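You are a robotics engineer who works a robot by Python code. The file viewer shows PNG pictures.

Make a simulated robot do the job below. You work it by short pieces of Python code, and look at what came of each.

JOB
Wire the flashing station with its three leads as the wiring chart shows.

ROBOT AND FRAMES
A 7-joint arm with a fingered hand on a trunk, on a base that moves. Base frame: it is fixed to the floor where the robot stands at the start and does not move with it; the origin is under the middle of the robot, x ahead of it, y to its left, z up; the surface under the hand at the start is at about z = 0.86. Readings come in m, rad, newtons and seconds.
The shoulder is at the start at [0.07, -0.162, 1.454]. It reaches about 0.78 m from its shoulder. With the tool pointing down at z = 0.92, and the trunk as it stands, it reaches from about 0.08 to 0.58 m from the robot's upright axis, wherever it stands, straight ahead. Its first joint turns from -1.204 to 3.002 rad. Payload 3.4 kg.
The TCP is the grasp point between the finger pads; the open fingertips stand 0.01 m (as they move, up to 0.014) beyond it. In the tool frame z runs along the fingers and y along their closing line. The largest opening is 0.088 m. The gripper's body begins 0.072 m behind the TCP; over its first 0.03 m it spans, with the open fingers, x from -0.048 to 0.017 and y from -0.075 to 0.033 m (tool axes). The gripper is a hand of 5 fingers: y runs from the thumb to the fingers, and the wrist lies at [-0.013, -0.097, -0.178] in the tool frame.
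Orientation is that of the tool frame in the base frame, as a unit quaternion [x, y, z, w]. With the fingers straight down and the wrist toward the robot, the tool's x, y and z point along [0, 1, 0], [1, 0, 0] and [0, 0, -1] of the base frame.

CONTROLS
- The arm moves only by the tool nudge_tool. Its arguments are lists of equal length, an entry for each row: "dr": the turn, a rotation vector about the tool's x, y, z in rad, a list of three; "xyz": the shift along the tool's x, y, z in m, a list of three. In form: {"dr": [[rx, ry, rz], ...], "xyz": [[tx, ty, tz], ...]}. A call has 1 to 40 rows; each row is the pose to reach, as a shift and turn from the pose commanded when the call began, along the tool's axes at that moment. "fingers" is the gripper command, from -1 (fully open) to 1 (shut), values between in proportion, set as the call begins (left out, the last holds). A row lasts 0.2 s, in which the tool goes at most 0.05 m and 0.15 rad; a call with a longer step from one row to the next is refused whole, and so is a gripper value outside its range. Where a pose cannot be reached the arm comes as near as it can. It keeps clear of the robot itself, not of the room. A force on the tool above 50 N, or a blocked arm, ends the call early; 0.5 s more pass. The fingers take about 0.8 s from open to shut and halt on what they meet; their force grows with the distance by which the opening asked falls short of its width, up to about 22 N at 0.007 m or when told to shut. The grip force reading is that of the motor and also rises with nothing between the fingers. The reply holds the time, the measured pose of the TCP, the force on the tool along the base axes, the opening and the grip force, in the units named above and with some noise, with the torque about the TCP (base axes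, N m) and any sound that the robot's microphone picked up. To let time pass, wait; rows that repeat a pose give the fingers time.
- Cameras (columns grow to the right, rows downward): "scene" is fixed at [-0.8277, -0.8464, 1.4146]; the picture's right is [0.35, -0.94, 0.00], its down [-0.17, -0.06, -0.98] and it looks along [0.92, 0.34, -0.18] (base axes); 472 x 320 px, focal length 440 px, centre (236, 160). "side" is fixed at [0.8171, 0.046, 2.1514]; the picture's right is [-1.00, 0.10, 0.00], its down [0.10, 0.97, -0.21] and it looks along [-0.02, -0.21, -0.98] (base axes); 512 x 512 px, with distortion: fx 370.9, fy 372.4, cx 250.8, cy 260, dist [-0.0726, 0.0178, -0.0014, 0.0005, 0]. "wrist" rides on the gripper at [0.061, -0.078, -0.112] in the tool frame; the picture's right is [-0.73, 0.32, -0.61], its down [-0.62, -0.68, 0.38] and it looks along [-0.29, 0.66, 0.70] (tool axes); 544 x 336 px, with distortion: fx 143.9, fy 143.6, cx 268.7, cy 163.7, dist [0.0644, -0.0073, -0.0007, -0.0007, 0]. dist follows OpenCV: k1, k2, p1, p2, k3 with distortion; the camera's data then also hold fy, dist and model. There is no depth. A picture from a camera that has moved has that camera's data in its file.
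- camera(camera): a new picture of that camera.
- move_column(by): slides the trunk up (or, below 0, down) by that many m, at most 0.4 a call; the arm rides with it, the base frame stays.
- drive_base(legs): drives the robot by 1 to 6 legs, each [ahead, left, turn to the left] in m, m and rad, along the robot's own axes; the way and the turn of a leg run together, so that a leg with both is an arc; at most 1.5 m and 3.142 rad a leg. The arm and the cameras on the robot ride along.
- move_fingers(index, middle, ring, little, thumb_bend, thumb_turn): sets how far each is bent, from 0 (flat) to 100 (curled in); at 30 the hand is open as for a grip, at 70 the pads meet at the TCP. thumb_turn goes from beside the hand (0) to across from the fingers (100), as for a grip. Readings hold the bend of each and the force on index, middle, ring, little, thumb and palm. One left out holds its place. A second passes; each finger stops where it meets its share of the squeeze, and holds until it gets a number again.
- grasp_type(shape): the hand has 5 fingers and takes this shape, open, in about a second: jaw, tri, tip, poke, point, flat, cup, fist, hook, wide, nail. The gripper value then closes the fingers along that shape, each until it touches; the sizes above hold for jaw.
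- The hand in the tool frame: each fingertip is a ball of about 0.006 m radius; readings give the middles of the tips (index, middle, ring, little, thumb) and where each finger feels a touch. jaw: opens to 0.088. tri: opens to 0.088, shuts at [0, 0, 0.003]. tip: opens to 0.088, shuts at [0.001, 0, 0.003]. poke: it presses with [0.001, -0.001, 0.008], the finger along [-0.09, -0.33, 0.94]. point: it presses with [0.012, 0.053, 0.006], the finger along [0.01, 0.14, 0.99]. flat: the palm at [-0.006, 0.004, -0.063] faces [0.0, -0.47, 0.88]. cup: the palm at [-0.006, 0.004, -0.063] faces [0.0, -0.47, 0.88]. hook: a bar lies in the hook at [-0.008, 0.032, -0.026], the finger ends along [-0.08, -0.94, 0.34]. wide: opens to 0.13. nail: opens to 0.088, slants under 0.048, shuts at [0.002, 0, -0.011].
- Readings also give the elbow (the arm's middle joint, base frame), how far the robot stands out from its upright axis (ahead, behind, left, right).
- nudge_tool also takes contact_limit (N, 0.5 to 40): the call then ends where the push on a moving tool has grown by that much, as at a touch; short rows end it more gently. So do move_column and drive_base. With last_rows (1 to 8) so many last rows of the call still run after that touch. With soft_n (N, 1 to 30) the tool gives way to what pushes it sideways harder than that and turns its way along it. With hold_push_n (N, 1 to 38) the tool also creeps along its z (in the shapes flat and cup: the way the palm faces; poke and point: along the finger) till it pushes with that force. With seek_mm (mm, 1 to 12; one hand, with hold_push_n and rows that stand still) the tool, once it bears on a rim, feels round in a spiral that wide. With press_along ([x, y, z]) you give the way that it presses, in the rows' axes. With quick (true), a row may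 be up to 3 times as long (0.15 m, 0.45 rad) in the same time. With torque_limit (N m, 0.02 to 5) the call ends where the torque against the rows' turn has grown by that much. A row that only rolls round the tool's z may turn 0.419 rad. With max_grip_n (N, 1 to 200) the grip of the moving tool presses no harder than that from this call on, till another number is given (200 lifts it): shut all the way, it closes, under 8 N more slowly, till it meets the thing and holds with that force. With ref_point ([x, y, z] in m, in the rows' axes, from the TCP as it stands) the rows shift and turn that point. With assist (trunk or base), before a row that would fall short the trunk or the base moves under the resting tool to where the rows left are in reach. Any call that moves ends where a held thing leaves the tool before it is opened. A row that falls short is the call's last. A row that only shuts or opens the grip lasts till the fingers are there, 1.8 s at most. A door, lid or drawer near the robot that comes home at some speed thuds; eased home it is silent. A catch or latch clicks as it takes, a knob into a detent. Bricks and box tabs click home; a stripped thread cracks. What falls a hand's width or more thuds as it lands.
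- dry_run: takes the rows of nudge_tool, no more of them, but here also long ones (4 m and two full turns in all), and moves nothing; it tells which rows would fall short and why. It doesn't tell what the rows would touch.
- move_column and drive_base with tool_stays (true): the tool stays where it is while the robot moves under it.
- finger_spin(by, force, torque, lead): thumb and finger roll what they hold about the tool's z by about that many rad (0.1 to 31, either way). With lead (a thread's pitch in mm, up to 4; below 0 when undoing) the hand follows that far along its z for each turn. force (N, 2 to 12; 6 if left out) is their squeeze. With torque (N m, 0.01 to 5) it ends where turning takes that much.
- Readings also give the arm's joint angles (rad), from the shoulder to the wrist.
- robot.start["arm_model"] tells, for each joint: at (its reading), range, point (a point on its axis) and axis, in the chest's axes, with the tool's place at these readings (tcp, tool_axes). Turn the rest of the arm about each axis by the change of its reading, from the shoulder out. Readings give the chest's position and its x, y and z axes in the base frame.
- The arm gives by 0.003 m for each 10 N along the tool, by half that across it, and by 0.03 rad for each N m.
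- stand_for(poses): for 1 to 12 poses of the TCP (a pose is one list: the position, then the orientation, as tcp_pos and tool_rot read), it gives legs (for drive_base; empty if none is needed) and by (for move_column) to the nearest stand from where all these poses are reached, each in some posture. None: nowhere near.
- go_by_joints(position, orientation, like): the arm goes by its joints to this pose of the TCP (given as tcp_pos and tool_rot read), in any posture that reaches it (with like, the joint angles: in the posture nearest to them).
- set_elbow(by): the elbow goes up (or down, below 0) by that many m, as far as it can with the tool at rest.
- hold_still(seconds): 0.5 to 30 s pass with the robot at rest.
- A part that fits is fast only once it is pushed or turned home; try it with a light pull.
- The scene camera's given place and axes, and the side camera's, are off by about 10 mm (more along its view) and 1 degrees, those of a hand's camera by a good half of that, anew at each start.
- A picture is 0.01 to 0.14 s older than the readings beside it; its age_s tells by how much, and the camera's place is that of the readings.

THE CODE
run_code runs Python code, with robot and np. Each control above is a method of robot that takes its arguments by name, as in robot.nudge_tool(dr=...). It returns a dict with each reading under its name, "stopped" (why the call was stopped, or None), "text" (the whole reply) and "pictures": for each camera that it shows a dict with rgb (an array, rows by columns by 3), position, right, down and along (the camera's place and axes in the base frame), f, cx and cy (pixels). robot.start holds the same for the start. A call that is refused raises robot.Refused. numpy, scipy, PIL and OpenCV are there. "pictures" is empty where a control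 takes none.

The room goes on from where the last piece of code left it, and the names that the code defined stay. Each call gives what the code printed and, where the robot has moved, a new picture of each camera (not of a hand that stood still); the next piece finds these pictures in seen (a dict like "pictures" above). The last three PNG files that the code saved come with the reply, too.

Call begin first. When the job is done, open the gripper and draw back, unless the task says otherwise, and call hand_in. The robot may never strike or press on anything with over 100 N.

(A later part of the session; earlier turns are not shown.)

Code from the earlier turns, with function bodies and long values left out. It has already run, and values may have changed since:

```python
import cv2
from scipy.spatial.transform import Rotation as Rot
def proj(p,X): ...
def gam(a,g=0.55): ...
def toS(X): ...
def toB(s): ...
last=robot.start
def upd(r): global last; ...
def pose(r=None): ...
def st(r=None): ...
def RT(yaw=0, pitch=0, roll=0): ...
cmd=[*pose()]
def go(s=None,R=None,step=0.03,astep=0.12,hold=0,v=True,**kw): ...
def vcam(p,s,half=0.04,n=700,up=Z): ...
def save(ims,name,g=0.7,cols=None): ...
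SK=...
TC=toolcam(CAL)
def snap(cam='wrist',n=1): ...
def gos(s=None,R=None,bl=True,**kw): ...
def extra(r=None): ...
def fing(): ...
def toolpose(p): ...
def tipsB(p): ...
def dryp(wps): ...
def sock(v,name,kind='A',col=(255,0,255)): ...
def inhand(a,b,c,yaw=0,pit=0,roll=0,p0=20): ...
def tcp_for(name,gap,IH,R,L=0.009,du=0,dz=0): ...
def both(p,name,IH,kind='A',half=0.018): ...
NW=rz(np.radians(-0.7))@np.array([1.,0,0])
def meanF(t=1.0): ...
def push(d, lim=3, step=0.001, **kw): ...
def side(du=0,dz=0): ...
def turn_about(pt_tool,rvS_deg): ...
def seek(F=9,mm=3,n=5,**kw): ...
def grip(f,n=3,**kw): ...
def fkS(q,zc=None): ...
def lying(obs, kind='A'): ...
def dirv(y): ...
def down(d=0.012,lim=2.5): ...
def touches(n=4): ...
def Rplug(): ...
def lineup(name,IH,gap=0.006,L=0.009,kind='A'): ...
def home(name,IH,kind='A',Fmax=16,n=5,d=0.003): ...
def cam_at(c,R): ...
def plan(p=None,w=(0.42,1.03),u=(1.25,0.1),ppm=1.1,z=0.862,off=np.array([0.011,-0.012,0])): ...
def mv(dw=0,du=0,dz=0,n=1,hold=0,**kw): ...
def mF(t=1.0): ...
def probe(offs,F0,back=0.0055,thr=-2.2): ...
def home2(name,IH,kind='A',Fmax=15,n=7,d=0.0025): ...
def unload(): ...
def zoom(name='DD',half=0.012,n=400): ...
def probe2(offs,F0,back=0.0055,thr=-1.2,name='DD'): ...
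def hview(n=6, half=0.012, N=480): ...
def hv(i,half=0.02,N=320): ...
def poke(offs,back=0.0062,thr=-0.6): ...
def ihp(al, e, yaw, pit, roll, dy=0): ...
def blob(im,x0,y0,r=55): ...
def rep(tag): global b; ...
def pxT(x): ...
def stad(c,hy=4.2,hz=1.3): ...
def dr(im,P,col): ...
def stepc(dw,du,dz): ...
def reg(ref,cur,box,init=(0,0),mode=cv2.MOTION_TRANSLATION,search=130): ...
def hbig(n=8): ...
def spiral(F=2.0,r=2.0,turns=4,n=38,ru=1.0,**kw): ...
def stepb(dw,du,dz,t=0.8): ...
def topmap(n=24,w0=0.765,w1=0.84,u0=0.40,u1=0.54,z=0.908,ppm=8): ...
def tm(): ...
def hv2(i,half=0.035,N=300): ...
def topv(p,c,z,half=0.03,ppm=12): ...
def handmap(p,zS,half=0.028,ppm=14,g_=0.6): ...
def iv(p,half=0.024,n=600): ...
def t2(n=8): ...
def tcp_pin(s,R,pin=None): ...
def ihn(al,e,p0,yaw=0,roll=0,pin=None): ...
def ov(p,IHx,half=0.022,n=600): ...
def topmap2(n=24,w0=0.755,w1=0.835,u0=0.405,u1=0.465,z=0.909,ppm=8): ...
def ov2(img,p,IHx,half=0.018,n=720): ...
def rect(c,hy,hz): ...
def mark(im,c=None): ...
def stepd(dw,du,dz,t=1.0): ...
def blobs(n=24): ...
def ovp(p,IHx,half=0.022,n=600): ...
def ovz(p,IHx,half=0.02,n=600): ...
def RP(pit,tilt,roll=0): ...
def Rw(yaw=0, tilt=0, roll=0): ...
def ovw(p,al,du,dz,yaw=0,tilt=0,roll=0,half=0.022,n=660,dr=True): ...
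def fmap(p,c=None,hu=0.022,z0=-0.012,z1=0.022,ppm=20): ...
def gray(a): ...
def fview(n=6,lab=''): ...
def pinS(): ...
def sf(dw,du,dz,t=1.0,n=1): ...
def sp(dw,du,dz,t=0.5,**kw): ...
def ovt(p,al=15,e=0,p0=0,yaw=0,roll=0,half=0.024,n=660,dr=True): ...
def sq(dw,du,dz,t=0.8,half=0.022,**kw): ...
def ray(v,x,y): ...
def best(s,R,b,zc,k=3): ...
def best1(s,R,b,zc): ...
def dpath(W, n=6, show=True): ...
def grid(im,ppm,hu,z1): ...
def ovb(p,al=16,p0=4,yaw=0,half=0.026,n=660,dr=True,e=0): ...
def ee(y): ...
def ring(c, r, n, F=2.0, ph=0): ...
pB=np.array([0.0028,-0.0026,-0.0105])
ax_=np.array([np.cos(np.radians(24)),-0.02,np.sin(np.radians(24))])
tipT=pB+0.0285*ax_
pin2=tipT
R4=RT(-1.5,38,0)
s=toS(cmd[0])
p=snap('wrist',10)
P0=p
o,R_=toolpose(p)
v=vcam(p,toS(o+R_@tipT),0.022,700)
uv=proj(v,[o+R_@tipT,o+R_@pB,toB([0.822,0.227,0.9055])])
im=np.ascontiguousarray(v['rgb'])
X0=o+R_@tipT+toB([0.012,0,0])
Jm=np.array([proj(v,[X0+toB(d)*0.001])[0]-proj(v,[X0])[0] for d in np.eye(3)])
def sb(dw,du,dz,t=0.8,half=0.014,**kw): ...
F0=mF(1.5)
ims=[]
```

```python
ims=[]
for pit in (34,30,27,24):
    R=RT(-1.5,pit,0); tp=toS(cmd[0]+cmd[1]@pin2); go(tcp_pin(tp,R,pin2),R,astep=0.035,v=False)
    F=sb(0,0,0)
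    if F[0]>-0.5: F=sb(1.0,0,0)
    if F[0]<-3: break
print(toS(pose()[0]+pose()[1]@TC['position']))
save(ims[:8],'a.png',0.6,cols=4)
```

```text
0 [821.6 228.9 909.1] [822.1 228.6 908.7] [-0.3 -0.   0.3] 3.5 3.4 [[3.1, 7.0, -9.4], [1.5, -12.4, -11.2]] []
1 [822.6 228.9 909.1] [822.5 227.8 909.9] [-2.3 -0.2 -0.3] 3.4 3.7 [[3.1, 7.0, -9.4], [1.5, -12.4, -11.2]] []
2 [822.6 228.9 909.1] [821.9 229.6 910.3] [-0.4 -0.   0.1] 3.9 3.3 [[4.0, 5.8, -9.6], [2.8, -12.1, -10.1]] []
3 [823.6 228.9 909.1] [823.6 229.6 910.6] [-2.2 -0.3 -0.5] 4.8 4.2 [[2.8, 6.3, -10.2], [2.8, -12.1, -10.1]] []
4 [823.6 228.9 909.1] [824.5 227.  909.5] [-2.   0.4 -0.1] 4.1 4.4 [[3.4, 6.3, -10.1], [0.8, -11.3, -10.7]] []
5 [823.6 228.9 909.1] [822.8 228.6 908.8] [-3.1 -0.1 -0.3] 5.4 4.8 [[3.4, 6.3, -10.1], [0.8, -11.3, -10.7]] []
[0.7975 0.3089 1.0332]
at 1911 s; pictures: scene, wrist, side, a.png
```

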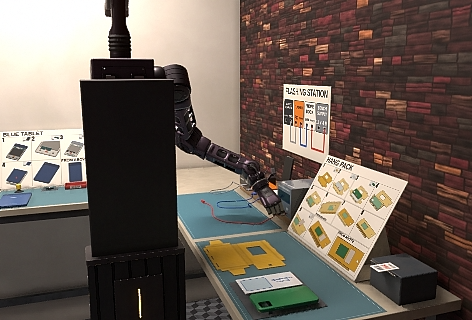

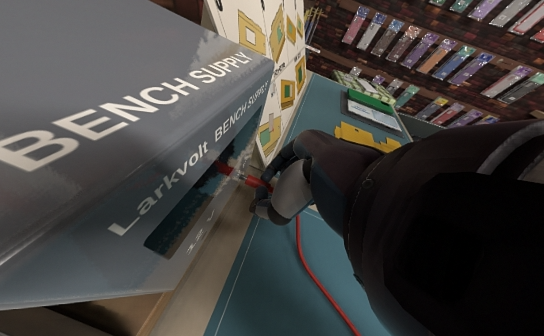

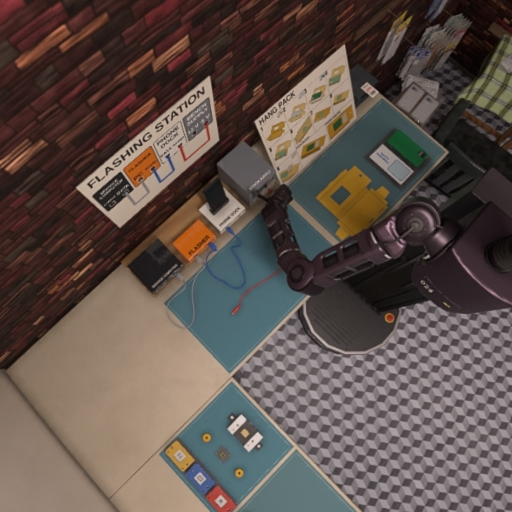

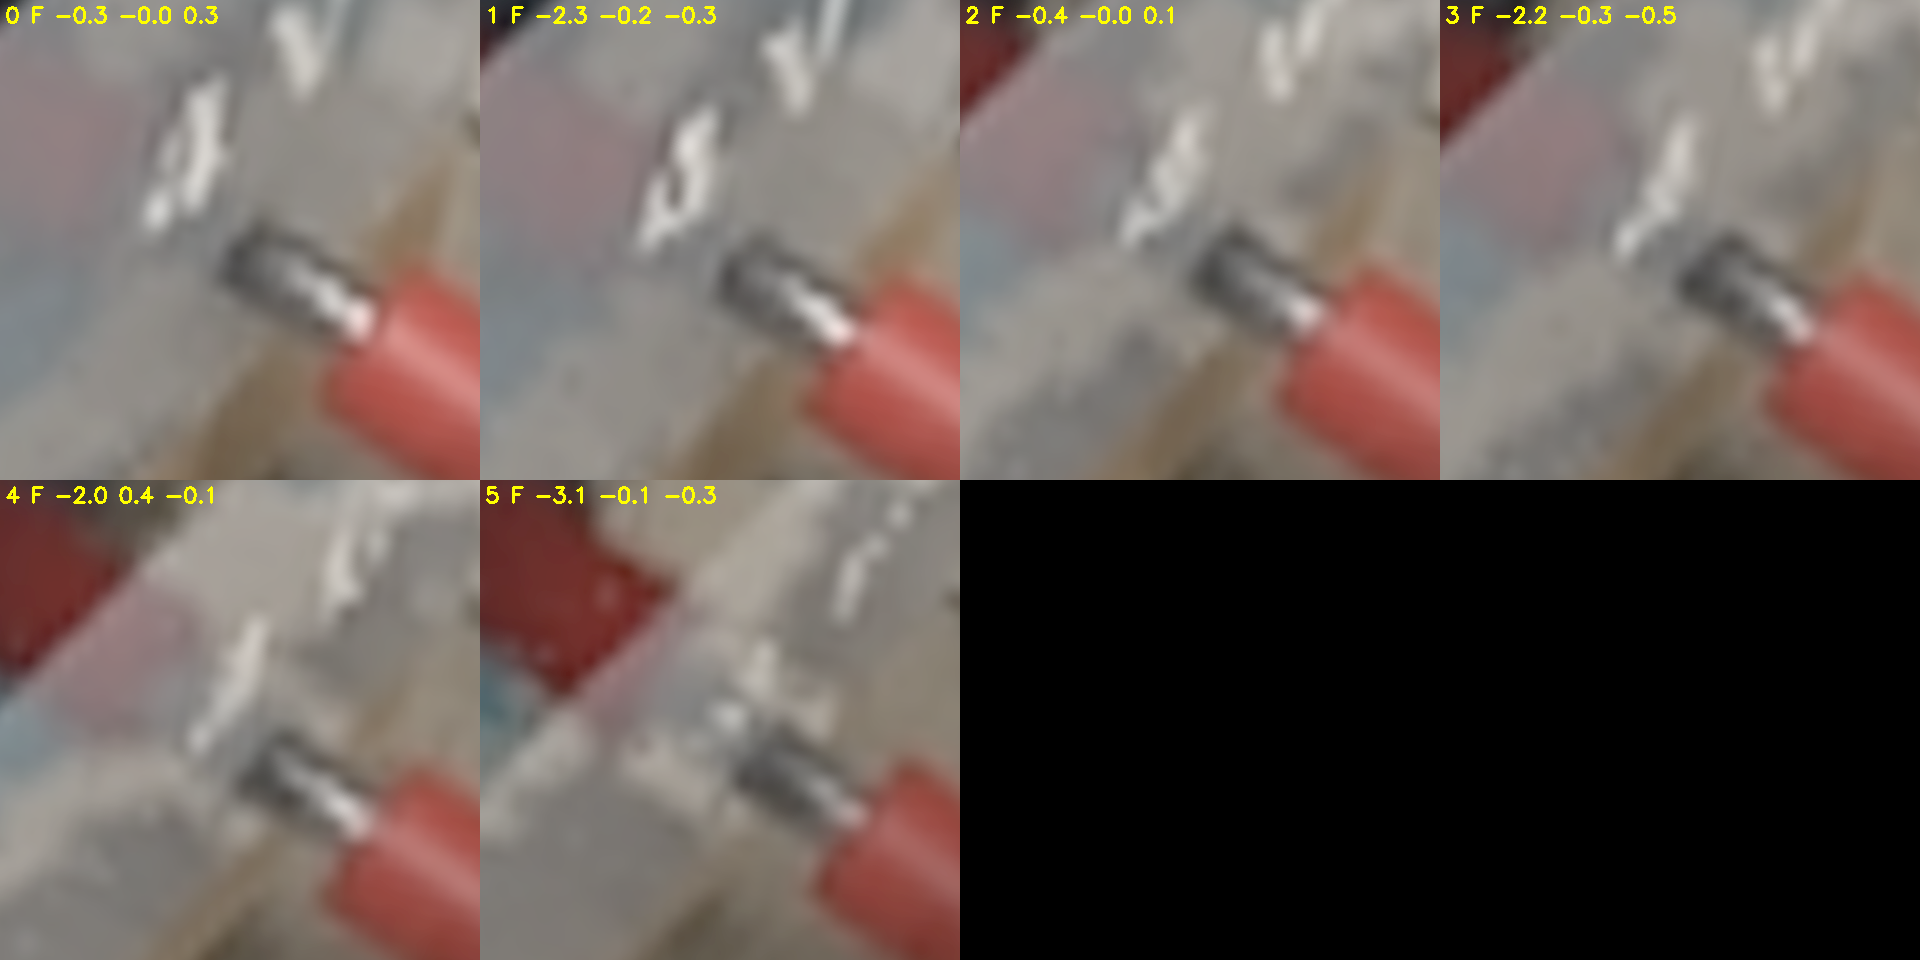

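```python
pB=np.array([0.0021,-0.0025,-0.0104])
def pinchS(m=True):
    o,R=pose() if m else cmd; return (toS(o+R@pB)*1000).round(1)
print(pinchS(),pinchS(False)); ims=[]
for yw,pit in ((0,27.5),(1.0,30.5)):
    R=RT(yw,pit,0); tp=toS(cmd[0]+cmd[1]@pin2); go(tcp_pin(tp,R,pin2),R,astep=0.035,v=False)
    F=sb(0,0,0,half=0.02); print(pinchS(),pinchS(False))
    if F[0]>-0.8: F=sb(0.8,0,0,half=0.02)
save(ims,'a.png',0.6)
```

```text
[793.7 228.7 908.3] [794.5 229.  908.7]
0 [823.6 228.9 909.1] [822.5 229.5 909.5] [-1.1 -0.5  0.1] 4.3 3.8 [[3.4, 6.3, -10.1], [2.0, -12.9, -11.3]] []
[793.5 228.7 907.3] [794.6 228.3 906.9]
1 [823.6 228.9 909.1] [822.4 228.7 908.6] [-0.8  0.2  0.1] 4.0 3.9 [[3.4, 6.3, -10.1], [2.0, -12.9, -11.3]] []
[793.5 227.5 904.8] [794.8 227.7 905.4]
at 1915 s; pictures: scene, wrist, side, a.png
```

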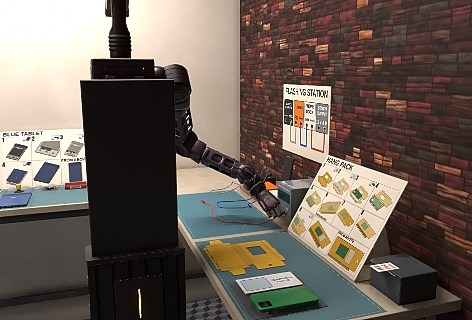

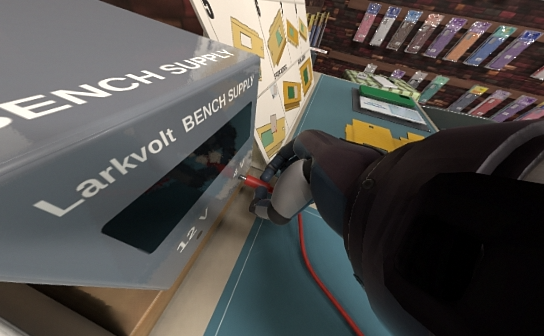

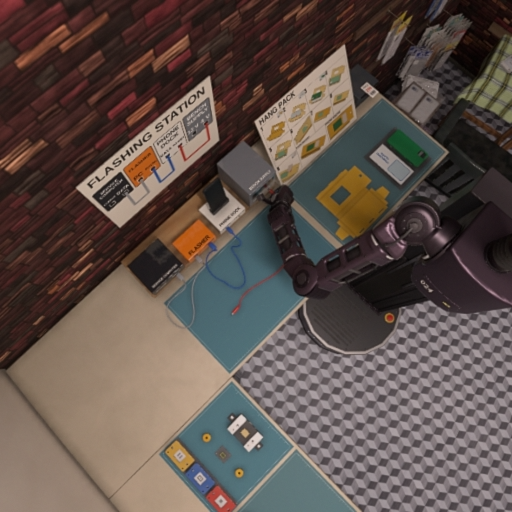

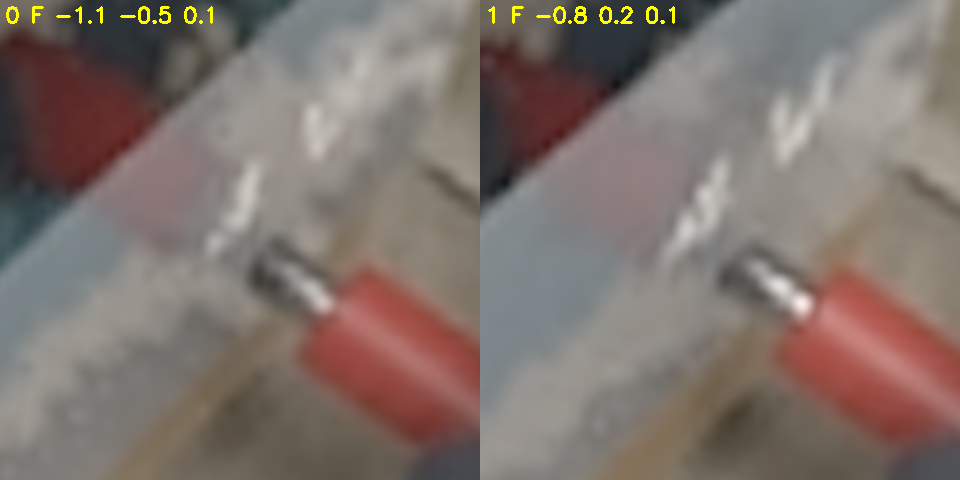

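```python
cfix=tipT-0.010*ax_; ims=[]
F=sb(1.0,0,0,half=0.022,t=0.5)
F=sb(1.0,0,0,half=0.022,t=0.5,max_grip_n=12)
for k in range(6):
    if F[0]<-10.5 or abs(F[1])>2 or abs(F[2])>2: break
    F=sb(1.4,float(np.clip(F[1]*0.4,-0.6,0.6)),float(np.clip(F[2]*0.4,-0.6,0.6)),half=0.022,t=0.5)
print(last.get('touch'))
save(ims,'a.png',0.6,cols=4)
```

```text
0 [824.6 228.9 909.1] [822.6 228.8 909. ] [-2.2 -0.3 -0.4] 4.0 3.9 [[3.4, 6.3, -10.1], [0.9, -11.5, -10.6]] []
1 [825.6 228.9 909.1] [824.3 228.5 909.1] [-4.4 -1.  -1. ] 11.3 10.6 [[5.0, 5.6, -9.2], [1.0, -10.4, -11.5]] []
2 [827.  228.5 908.7] [825.5 229.5 908.5] [-5.4  0.   0.2] 11.3 11.7 [[5.0, 5.6, -9.2], [1.0, -10.4, -11.5]] []
3 [828.4 228.5 908.7] [825.8 229.3 908.1] [-6.6  0.3  0.2] 11.3 12.4 [[4.6, 5.5, -10.4], [-0.2, -10.9, -10.9]] []
4 [829.8 228.6 908.8] [826.8 227.7 908.1] [-9.2 -0.4 -1. ] 10.9 12.5 [[4.6, 5.5, -10.4], [-0.2, -10.9, -10.9]] []
5 [831.2 228.4 908.4] [827.4 227.7 907.6] [-9.6 -0.5 -0.6] 10.9 12.8 [[4.6, 5.5, -10.4], [-0.8, -10.9, -11.2]] []
6 [832.6 228.2 908.2] [828.7 228.1 908.1] [-11.   0.  -1.] 10.8 13.0 [[4.6, 5.5, -10.4], [-1.0, -10.8, -11.9]] []
[[0.0054, 0.0022, -0.0061], None, None, None, [0.0013, -0.0078, -0.0076]]
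at 1922 s; pictures: scene, wrist, side, a.png
```

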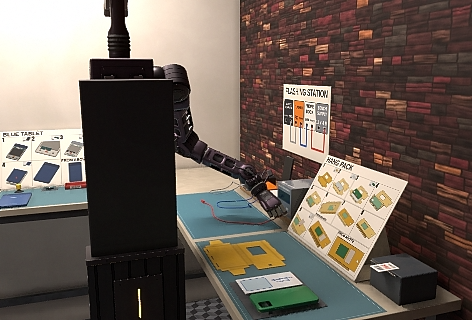

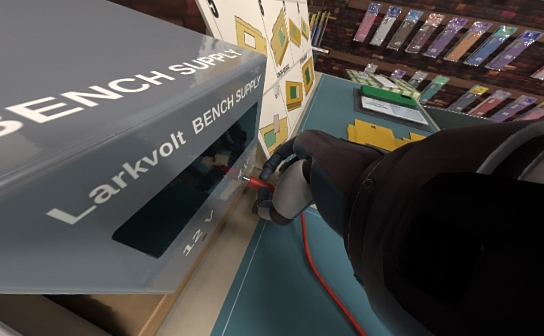

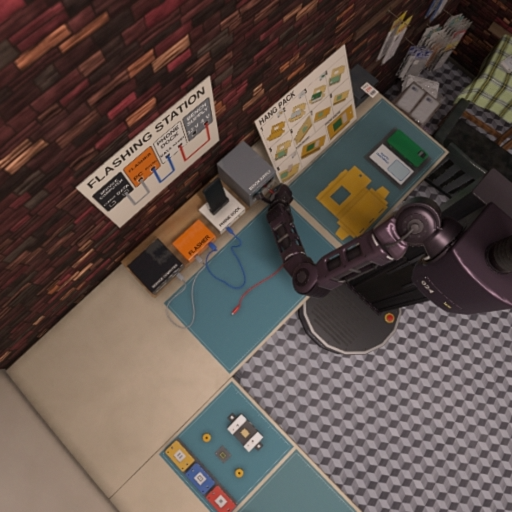

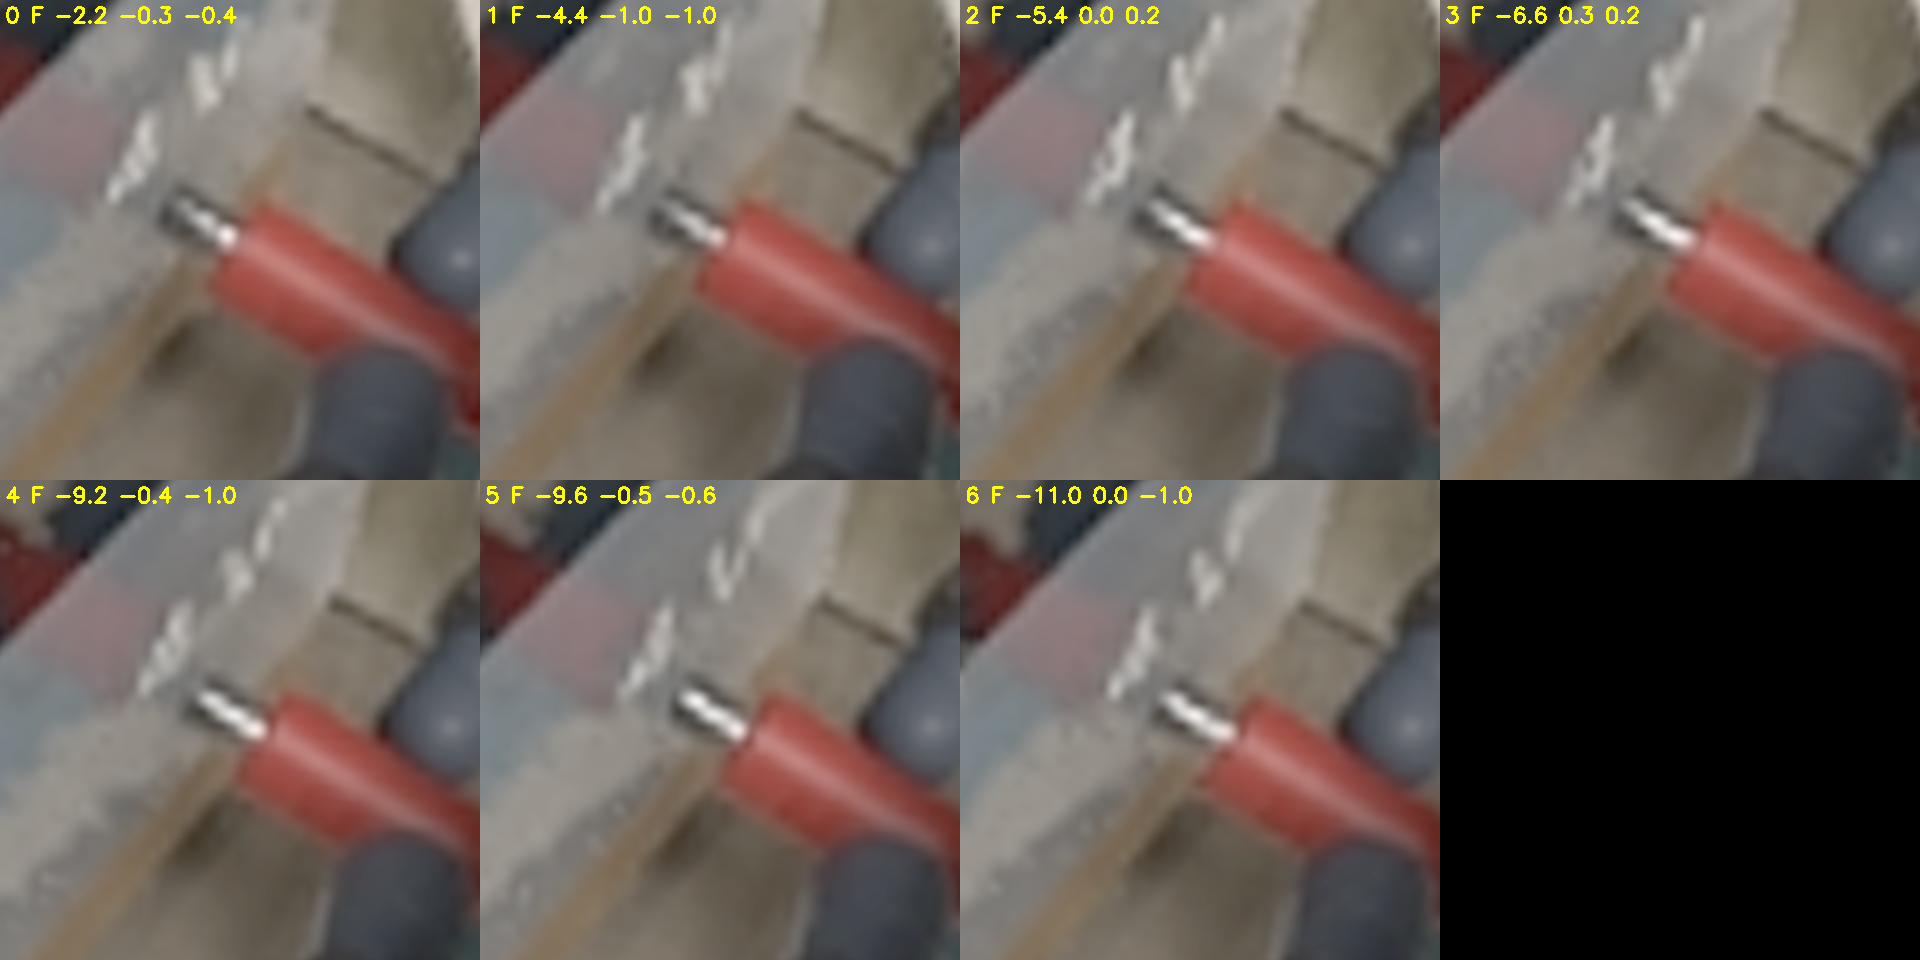

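```python
ims=[]
F=sb(-4,0,0,half=0.022,t=0.5); F=sb(-1.5,0,0,half=0.022,t=0.5)
for k in range(3):
    if F[0]>-1.8: break
    F=sb(-1.0,0,0,half=0.022,t=0.5)
print(last.get('touch'))
save(ims,'a.png',0.6,cols=4)
```

```text
0 [828.6 228.2 908.2] [828.5 228.2 908. ] [-6.  -0.   1.2] 10.9 13.0 [[4.6, 5.5, -10.4], [-1.9, -11.4, -11.1]] []
1 [827.1 228.3 908.2] [828.3 228.2 908.3] [-4.2 -0.2 -0.5] 10.5 12.1 [[4.6, 5.5, -10.4], [-1.9, -11.4, -11.1]] []
2 [826.1 228.3 908.2] [826.4 229.4 907.3] [-1.4  0.3  0.5] 6.3 7.0 [[2.9, 6.1, -9.5], [-0.2, -11.3, -11.4]] []
[[0.0006, 0.0011, -0.0067], None, None, None, [0.0012, -0.0073, -0.0084]]
at 1925 s; pictures: scene, wrist, side, a.png
```

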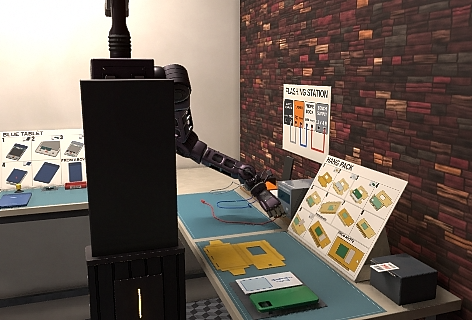

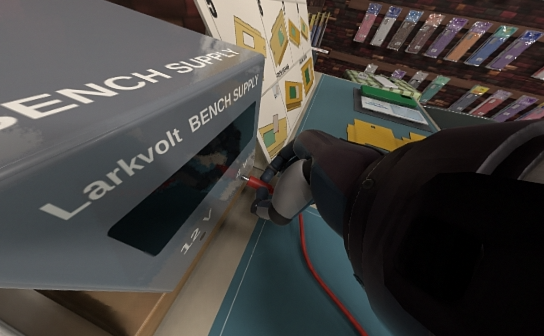

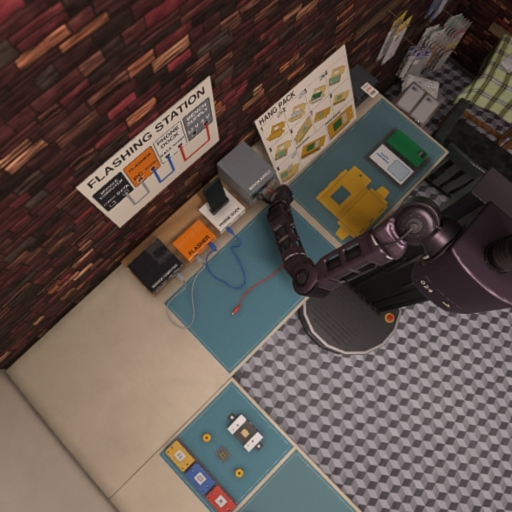

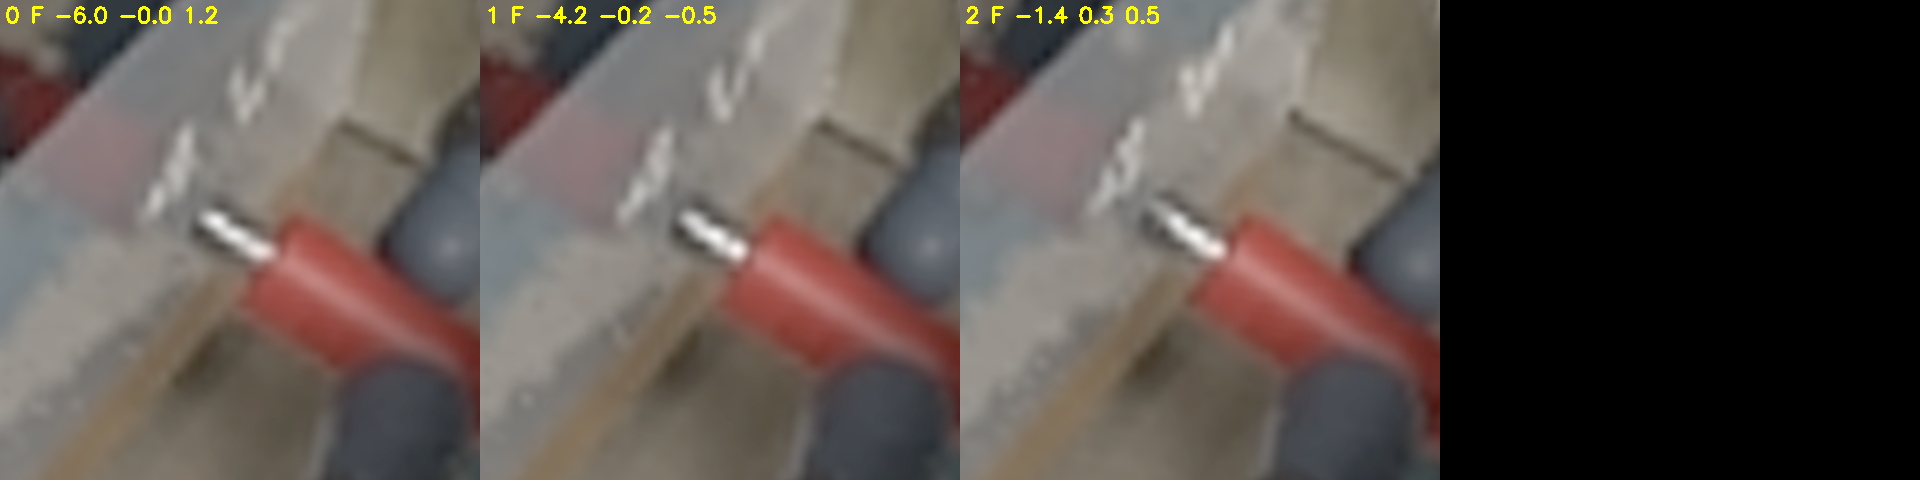

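```python
sd=topmap(24,0.765,0.845,0.19,0.27,0.906,7); sc=snap('scene',24)
o,R_=pose(); print([toS(o+R_@np.array(t)).round(4) for t in np.array(last['fingertips'])[[0,4]]],[toS(o+R_@np.array(last['touch'][i])).round(4) for i in (0,4)])
p=snap('wrist',10)
save([sd,vcam(sc,[0.80,0.227,0.935],0.05,560),vcam(p,[0.815,0.227,0.9055],0.035,560)],'a.png',0.7)
```

```text
[array([0.7989, 0.2196, 0.9032]), array([0.7949, 0.2369, 0.9032])] [array([0.7982, 0.2246, 0.8996]), array([0.7977, 0.233 , 0.9013])]
shot 273
at 1925 s; pictures: a.png
```

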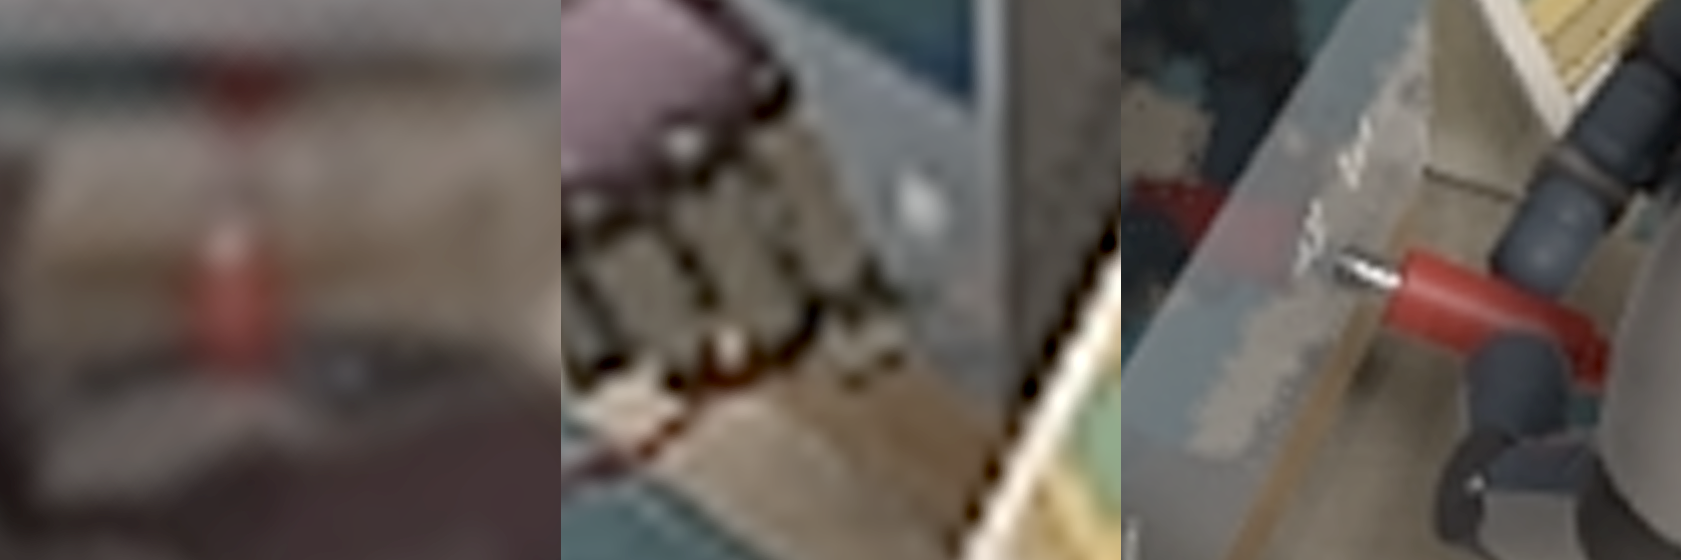

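```python
import inspect
F=mF(1.0); print(F-F0,F0); st(); fing(); print(pinS(), toS(cmd[0]+cmd[1]@pin2)*1000)
tm=topmap(24,0.765,0.845,0.19,0.27,0.906,9)
p=snap(8) if False else None
hv=hview(8,half=0.03,N=720)
save([gam(tm,0.6),gam(hv,0.7)],'a.png',1,2) if False else None
from PIL import Image
Image.fromarray(np.hstack([cv2.resize(gam(tm,0.6),(720,720)),gam(hv,0.7)])).save('a.png')
```

```text
[-1.2758  0.9682  0.29  ] [ 0.0897 -0.0485  0.02  ]
t 1925.6 stop None S [0.8012 0.2257 0.8934] F [-0.4  1.4  1.3] open 0.0024 grip 5.4 q [ 0.82  0.16  2.22  1.53 -1.42 -0.5   1.66]
tips [[0.0029, 0.0061, -0.0095], [-0.0063, -0.0019, -0.0489], [-0.0002, -0.0113, -0.0114]] ff [6.4, 0.0, 0.0, 0.1, 7.0, 0.0] bend [75.0, 100.0, 100.0, 100.0, 50.0, 100.0] {'touch': [[0.0004, 0.0016, -0.007], None, None, None, [0.0005, -0.0086, -0.0081]]} []
[826.4666 229.3468 907.2088] [826.1312 228.2712 908.1979]
at 1926 s; pictures: scene, wrist, side, a.png
```

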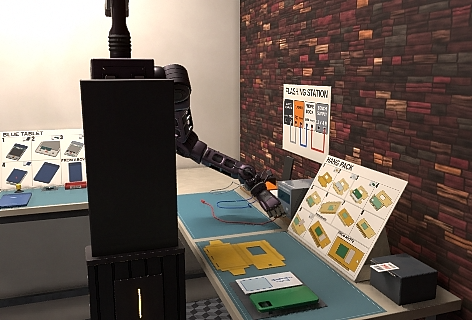

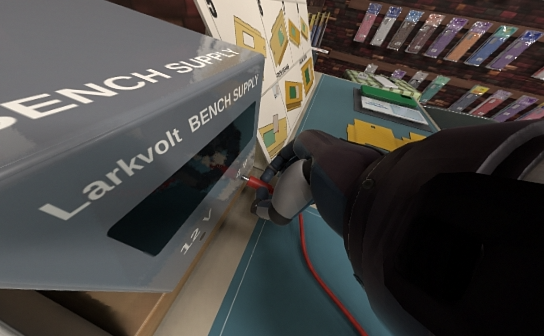

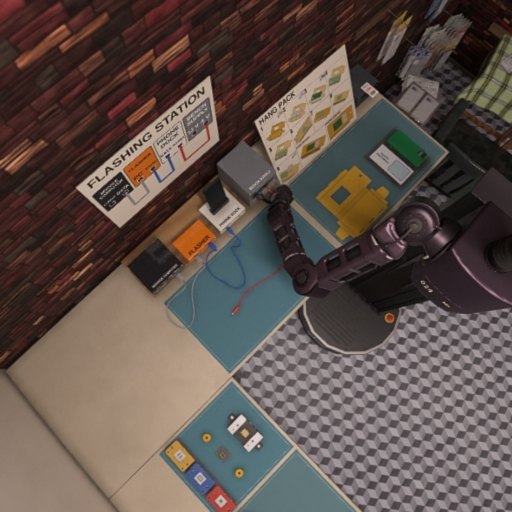

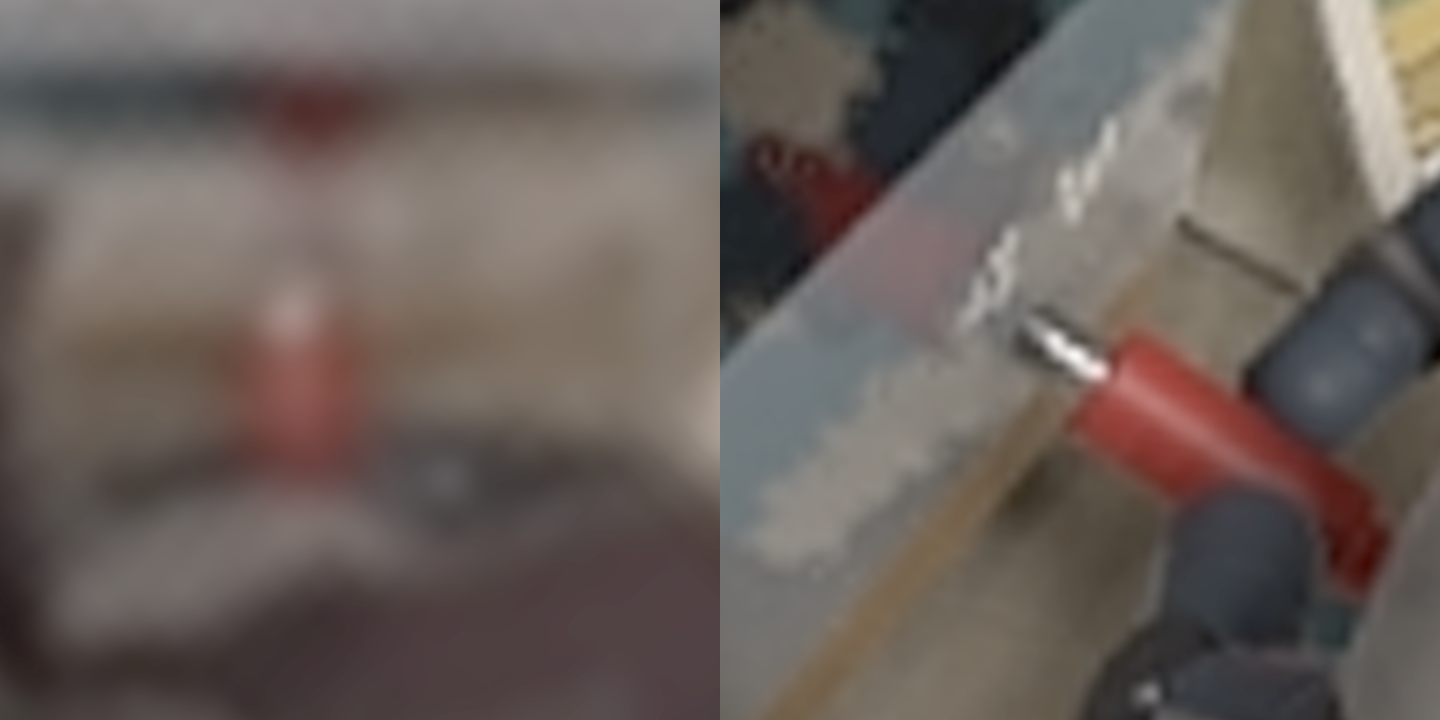

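```python
p=snap('wrist',16)
print('cam',toS(p['position']), 'side',toS(seen['side']['position']))
v=vcam(p,[0.820,0.2272,0.9055],0.035,1000)
im=gam(v['rgb'],0.7).copy()
def pj(v,s):
    d=toB(s)-v['position']; return np.array([v['cx']+v['f']*(d@v['right'])/(d@v['along']),v['cy']+v['f']*(d@v['down'])/(d@v['along'])])
c=np.array(SK['4']); print(c)
for k in range(-40,41,5):
    x=pj(v,c+NW*k/1000); cv2.circle(im,tuple(int(a) for a in x),3,(0,255,0) if k else (255,255,0),-1)
for t in tipsB(p)[[0,4]] if len(tipsB(p))>3 else tipsB(p):
    x=pj(v,toS(t)); cv2.circle(im,tuple(int(a) for a in x),int(v['f']*0.006/np.linalg.norm(t-v['position'])),(255,0,0),1)
Image.fromarray(im).save('a.png')
```

```text
shot 274
cam [0.7843 0.3071 1.0283] side [0.4865 0.6581 2.1514]
[0.8235 0.227  0.906 ]
at 1926 s; pictures: a.png
```

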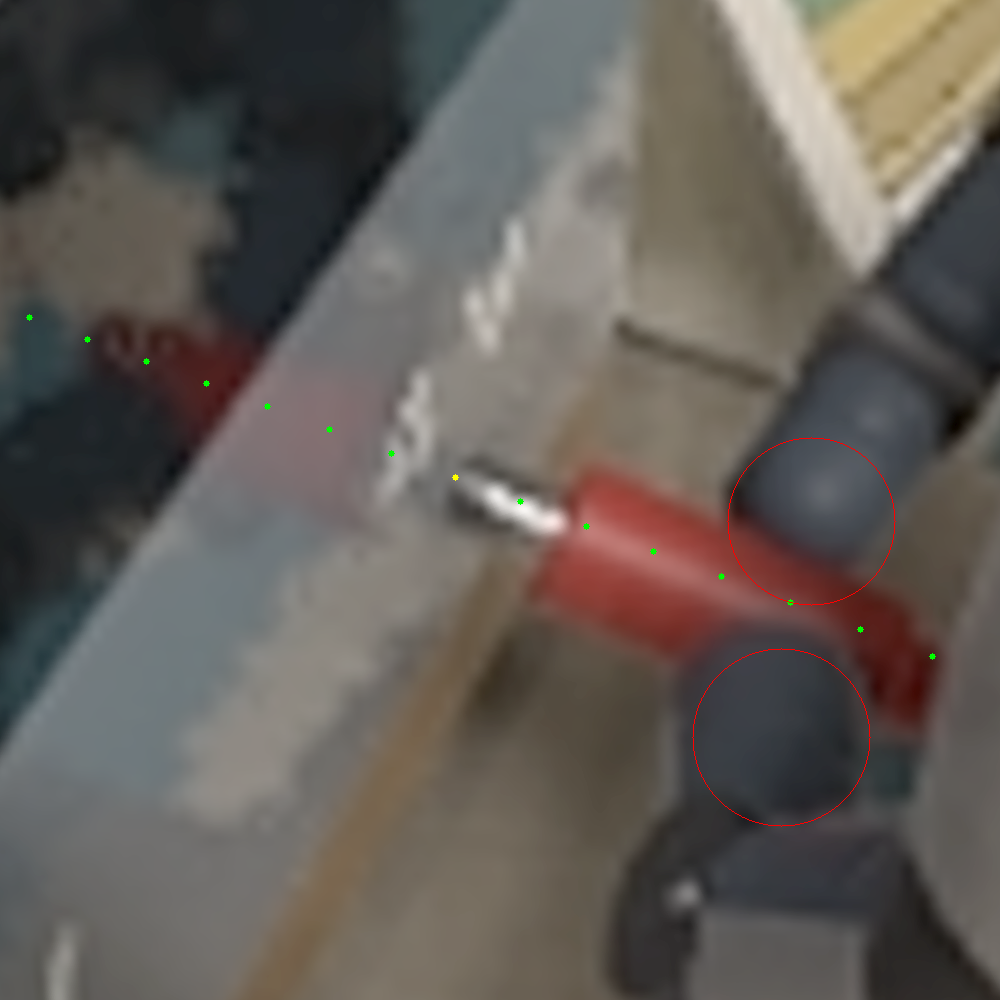

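```python
def mpose(n=4):
    P=[];Rs=[]
    for k in range(n):
        upd(robot.hold_still(seconds=0.5)); a,b=pose(); P.append(a); Rs.append(b)
    return np.mean(P,0),Rot.from_matrix(Rs).mean().as_matrix()
pm,Rm=mpose(3)
tipS=np.array([0.8245,0.2305,0.9055])
pin2=Rm.T@(toB(tipS)-pm); print('pin2',pin2, 'cmd-meas',toS(cmd[0]-pm)*1000)
def pinchT():
    t=last.get('touch'); 
    if t and t[0] is not None and t[4] is not None: return (np.array(t[0])+np.array(t[4]))/2
    return np.array([np.nan]*3)
def rt(yaw,pitch,dw=0,du=0,dz=0,roll=0,t=0.8,half=0.02):
    tip=toS(cmd[0]+cmd[1]@pin2)+NW*dw/1000+np.array([0,du,dz])/1000; R=RT(yaw,pitch,roll)
    go(tcp_pin(tip,R,pin2),R,step=0.003,astep=0.02,v=False); F=mF(t)-F0; a,b=pose()
    print(len(ims),(yaw,pitch),'tipcmd',(tip*1000).round(1),'tip',pinS().round(1),'pinch',(toS(a+b@pinchT())*1000).round(1),(pinchT()*1000).round(1),'F',F.round(1),last['finger forces'][0],last['finger forces'][4],last['opening'],extra())
    im=hview(6,half=half,N=480).copy(); cv2.putText(im,'%d F %.1f %.1f %.1f'%(len(ims),*F),(5,22),0,0.7,(255,255,0),2); ims.append(im); return F
ims=[]
rt(1,30.5)
rt(0,27.5)
rt(-1,24.5)
rt(-2,21.5)
save(ims,'a.png',0.7,4)
```

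```text
pin2 [ 0.0264 -0.0044  0.0016] cmd-meas [-0.2678 -0.9849  1.1034]
0 (1, 30.5) tipcmd [824.3 229.4 906.5] tip [824.5 230.5 905.5] pinch [797.8 229.  900.4] [ 0.8 -3.4 -7.6] F [-1.5  1.   0.4] 6.2 7.1 0.0024 []
1 (0, 27.5) tipcmd [824.3 229.4 906.5] tip [824.6 229.8 905.3] pinch [798.2 228.7 901.3] [ 1.2 -3.2 -7. ] F [-0.7  0.3 -0. ] 6.3 6.5 0.0024 []
2 (-1, 24.5) tipcmd [824.3 229.4 906.5] tip [825.6 231.  907.4] pinch [798.8 230.  904.4] [ 0.8 -3.  -6.8] F [-1.9  0.3 -0.1] 8.7 9.1 0.0023 []
3 (-2, 21.5) tipcmd [824.3 229.4 906.5] tip [825.4 229.9 906.3] pinch [799.5 229.9 904.6] [ 1.8 -3.4 -6.3] F [-2.4  0.5 -0.2] 11.0 11.3 0.002 []
at 1934 s; pictures: scene, wrist, side, a.png
```

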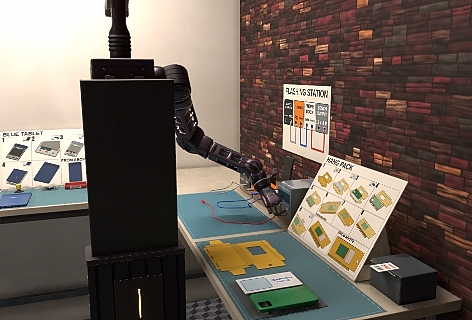

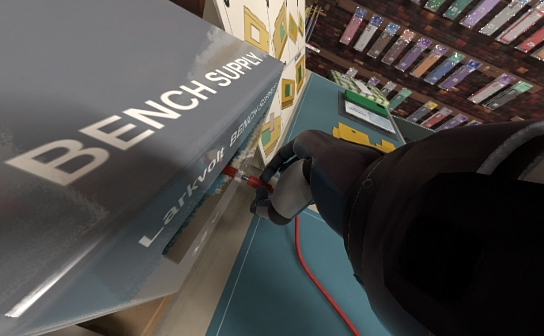

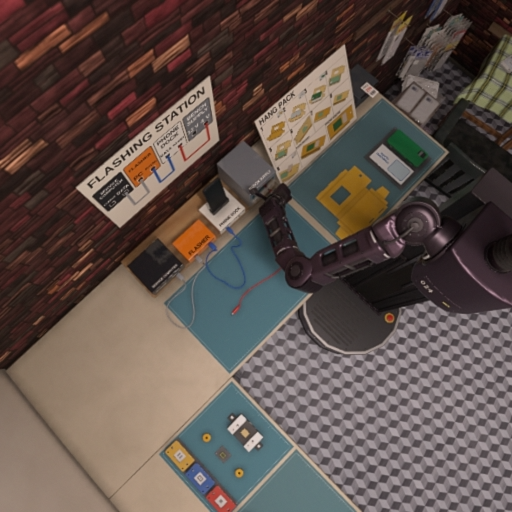

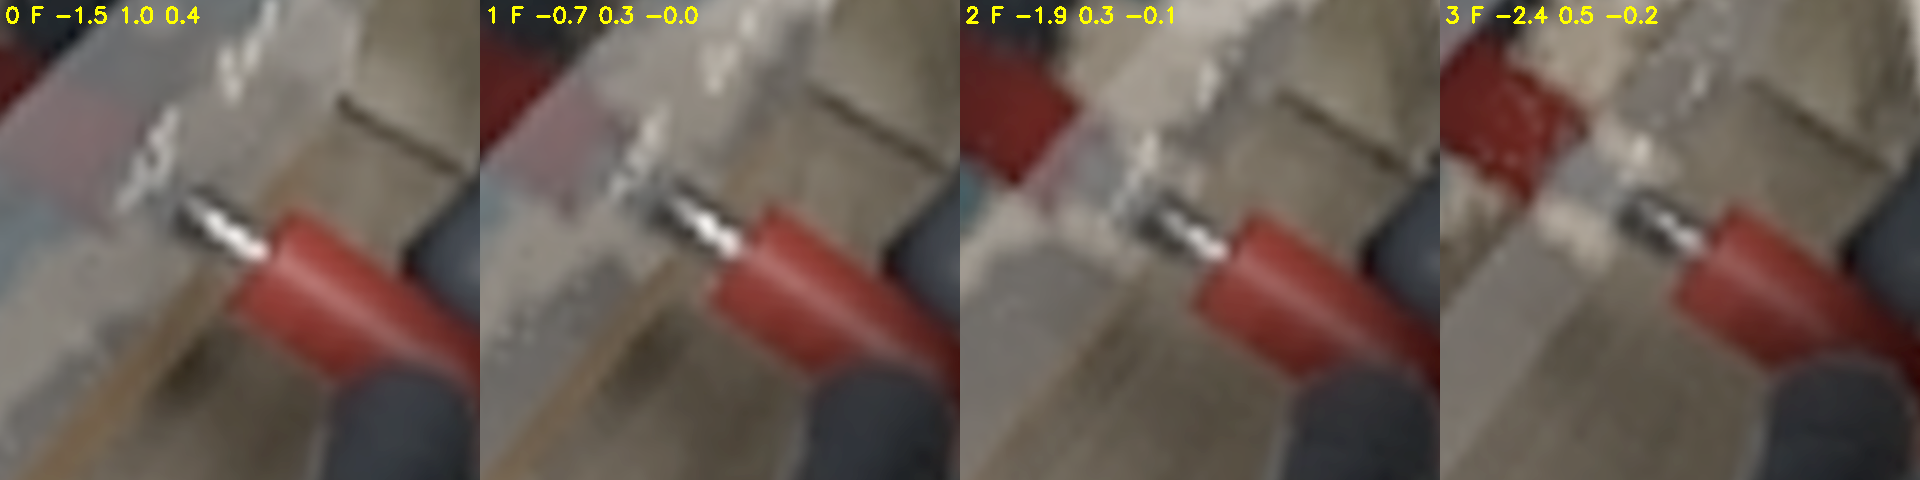

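```python
r=upd(robot.nudge_tool(dr=[[0,0,0]],xyz=[[0,0,0]],max_grip_n=7))
ims=[]
def shot(lbl='',half=0.02):
    im=hview(6,half=half,N=480).copy(); cv2.putText(im,'%d %s'%(len(ims),lbl),(5,22),0,0.7,(255,255,0),2); ims.append(im)
def rep():
    a,b=pose(); print('tip',pinS().round(1),'pinch',(toS(a+b@pinchT())*1000).round(1),(pinchT()*1000).round(1),'F',(toS(last['contact_force'])-F0).round(1),last['finger forces'][0],last['finger forces'][4],last['opening'])
rep()
ring((0.2294,0.9065),0.001,8,2.0); rep(); shot()
save(ims,'a.png',0.7)
```

```text
tip [825.9 229.8 906.4] pinch [799.4 229.1 905.4] [ 1.4 -2.7 -7.2] F [-1.8  0.  -0.4] 6.7 7.1 0.0024
r 0.001 [824.8 230.7 905.8] [-2.8 -0.4 -0.2] None [5.5, 0.0, 0.0, 0.0, 5.1, 0.0] [-5.6, None, None, None, -8.6] []
tip [824.8 230.7 905.8] pinch [797.5 230.3 904.5] [ 0.5 -3.  -7.1] F [-2.8 -0.4 -0.2] 5.5 5.1 0.0027
at 1937 s; pictures: scene, wrist, side, a.png
```

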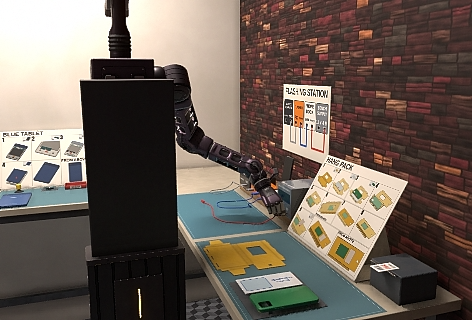

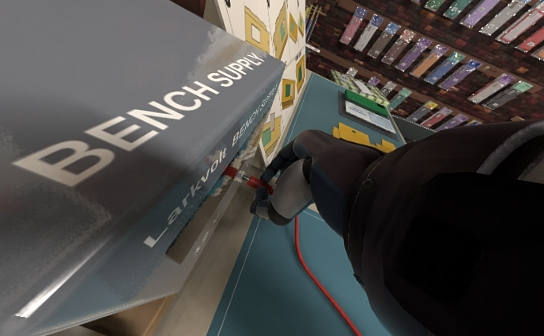

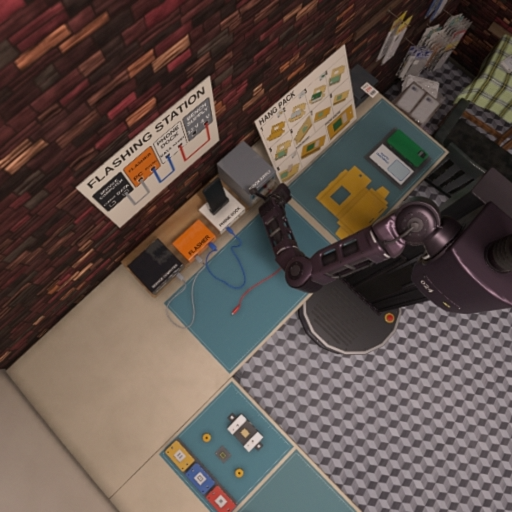

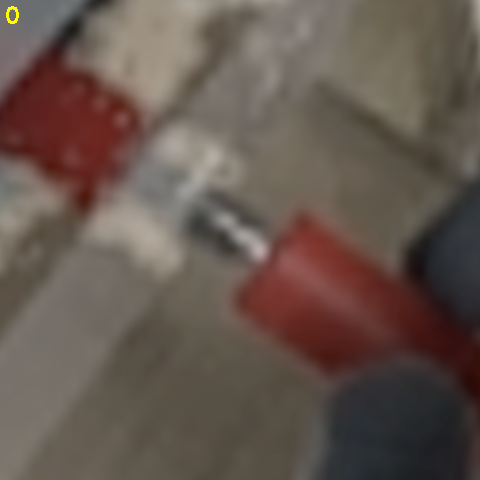

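```python
ims=[]
print(toS(cmd[0]+cmd[1]@pin2)*1000)
sb(-0.8,-1,0,half=0.018)
for d in [(0,1.2,0),(0,1.2,0),(0,-2.4,0),(0,-1.2,0),(0,-1.2,0),(0,2.4,0)]:
    sb(*d,half=0.018)
o,R=toolpose(P0); ims.append(vcam(P0,toS(o+R@cfix),0.018,480)['rgb'])
save(ims,'a.png',0.7,4)
```

```text
[825.8065 230.4    906.5   ]
0 [825.  229.4 906.5] [826.1 229.8 906. ] [-2.6 -1.3 -0.6] 8.1 6.2 [[6.0, 6.0, -8.7], [0.9, -12.3, -11.1]] []
1 [825.  230.6 906.5] [825.5 230.5 907.7] [-2.4 -2.2 -1.1] 8.7 6.3 [[6.0, 6.0, -8.7], [0.9, -12.3, -11.1]] []
2 [825.  231.8 906.5] [824.7 229.9 907.3] [-3.2 -2.4 -0.7] 9.5 6.8 [[6.0, 6.0, -8.7], [1.8, -12.3, -10.5]] []
3 [825.  229.4 906.5] [825.3 229.6 906.9] [-2.2 -0.1 -0.8] 7.4 6.8 [[6.0, 6.0, -8.7], [1.8, -12.3, -10.5]] []
4 [825.  228.2 906.5] [824.8 229.1 905.3] [-2.1  0.1 -0.4] 7.2 7.2 [[6.0, 6.0, -8.7], [1.8, -12.3, -10.5]] []
5 [825.  227.  906.5] [824.  227.3 907. ] [-0.8  2.4  0.3] 7.1 9.5 [[3.7, 5.1, -9.9], [1.4, -13.0, -10.3]] []
6 [825.  229.4 906.5] [825.1 229.5 908.4] [-0.1  0.3  0.1] 4.0 3.9 [[3.3, 6.7, -10.2], [1.7, -12.1, -11.4]] []
at 1947 s; pictures: scene, wrist, side, a.png
```

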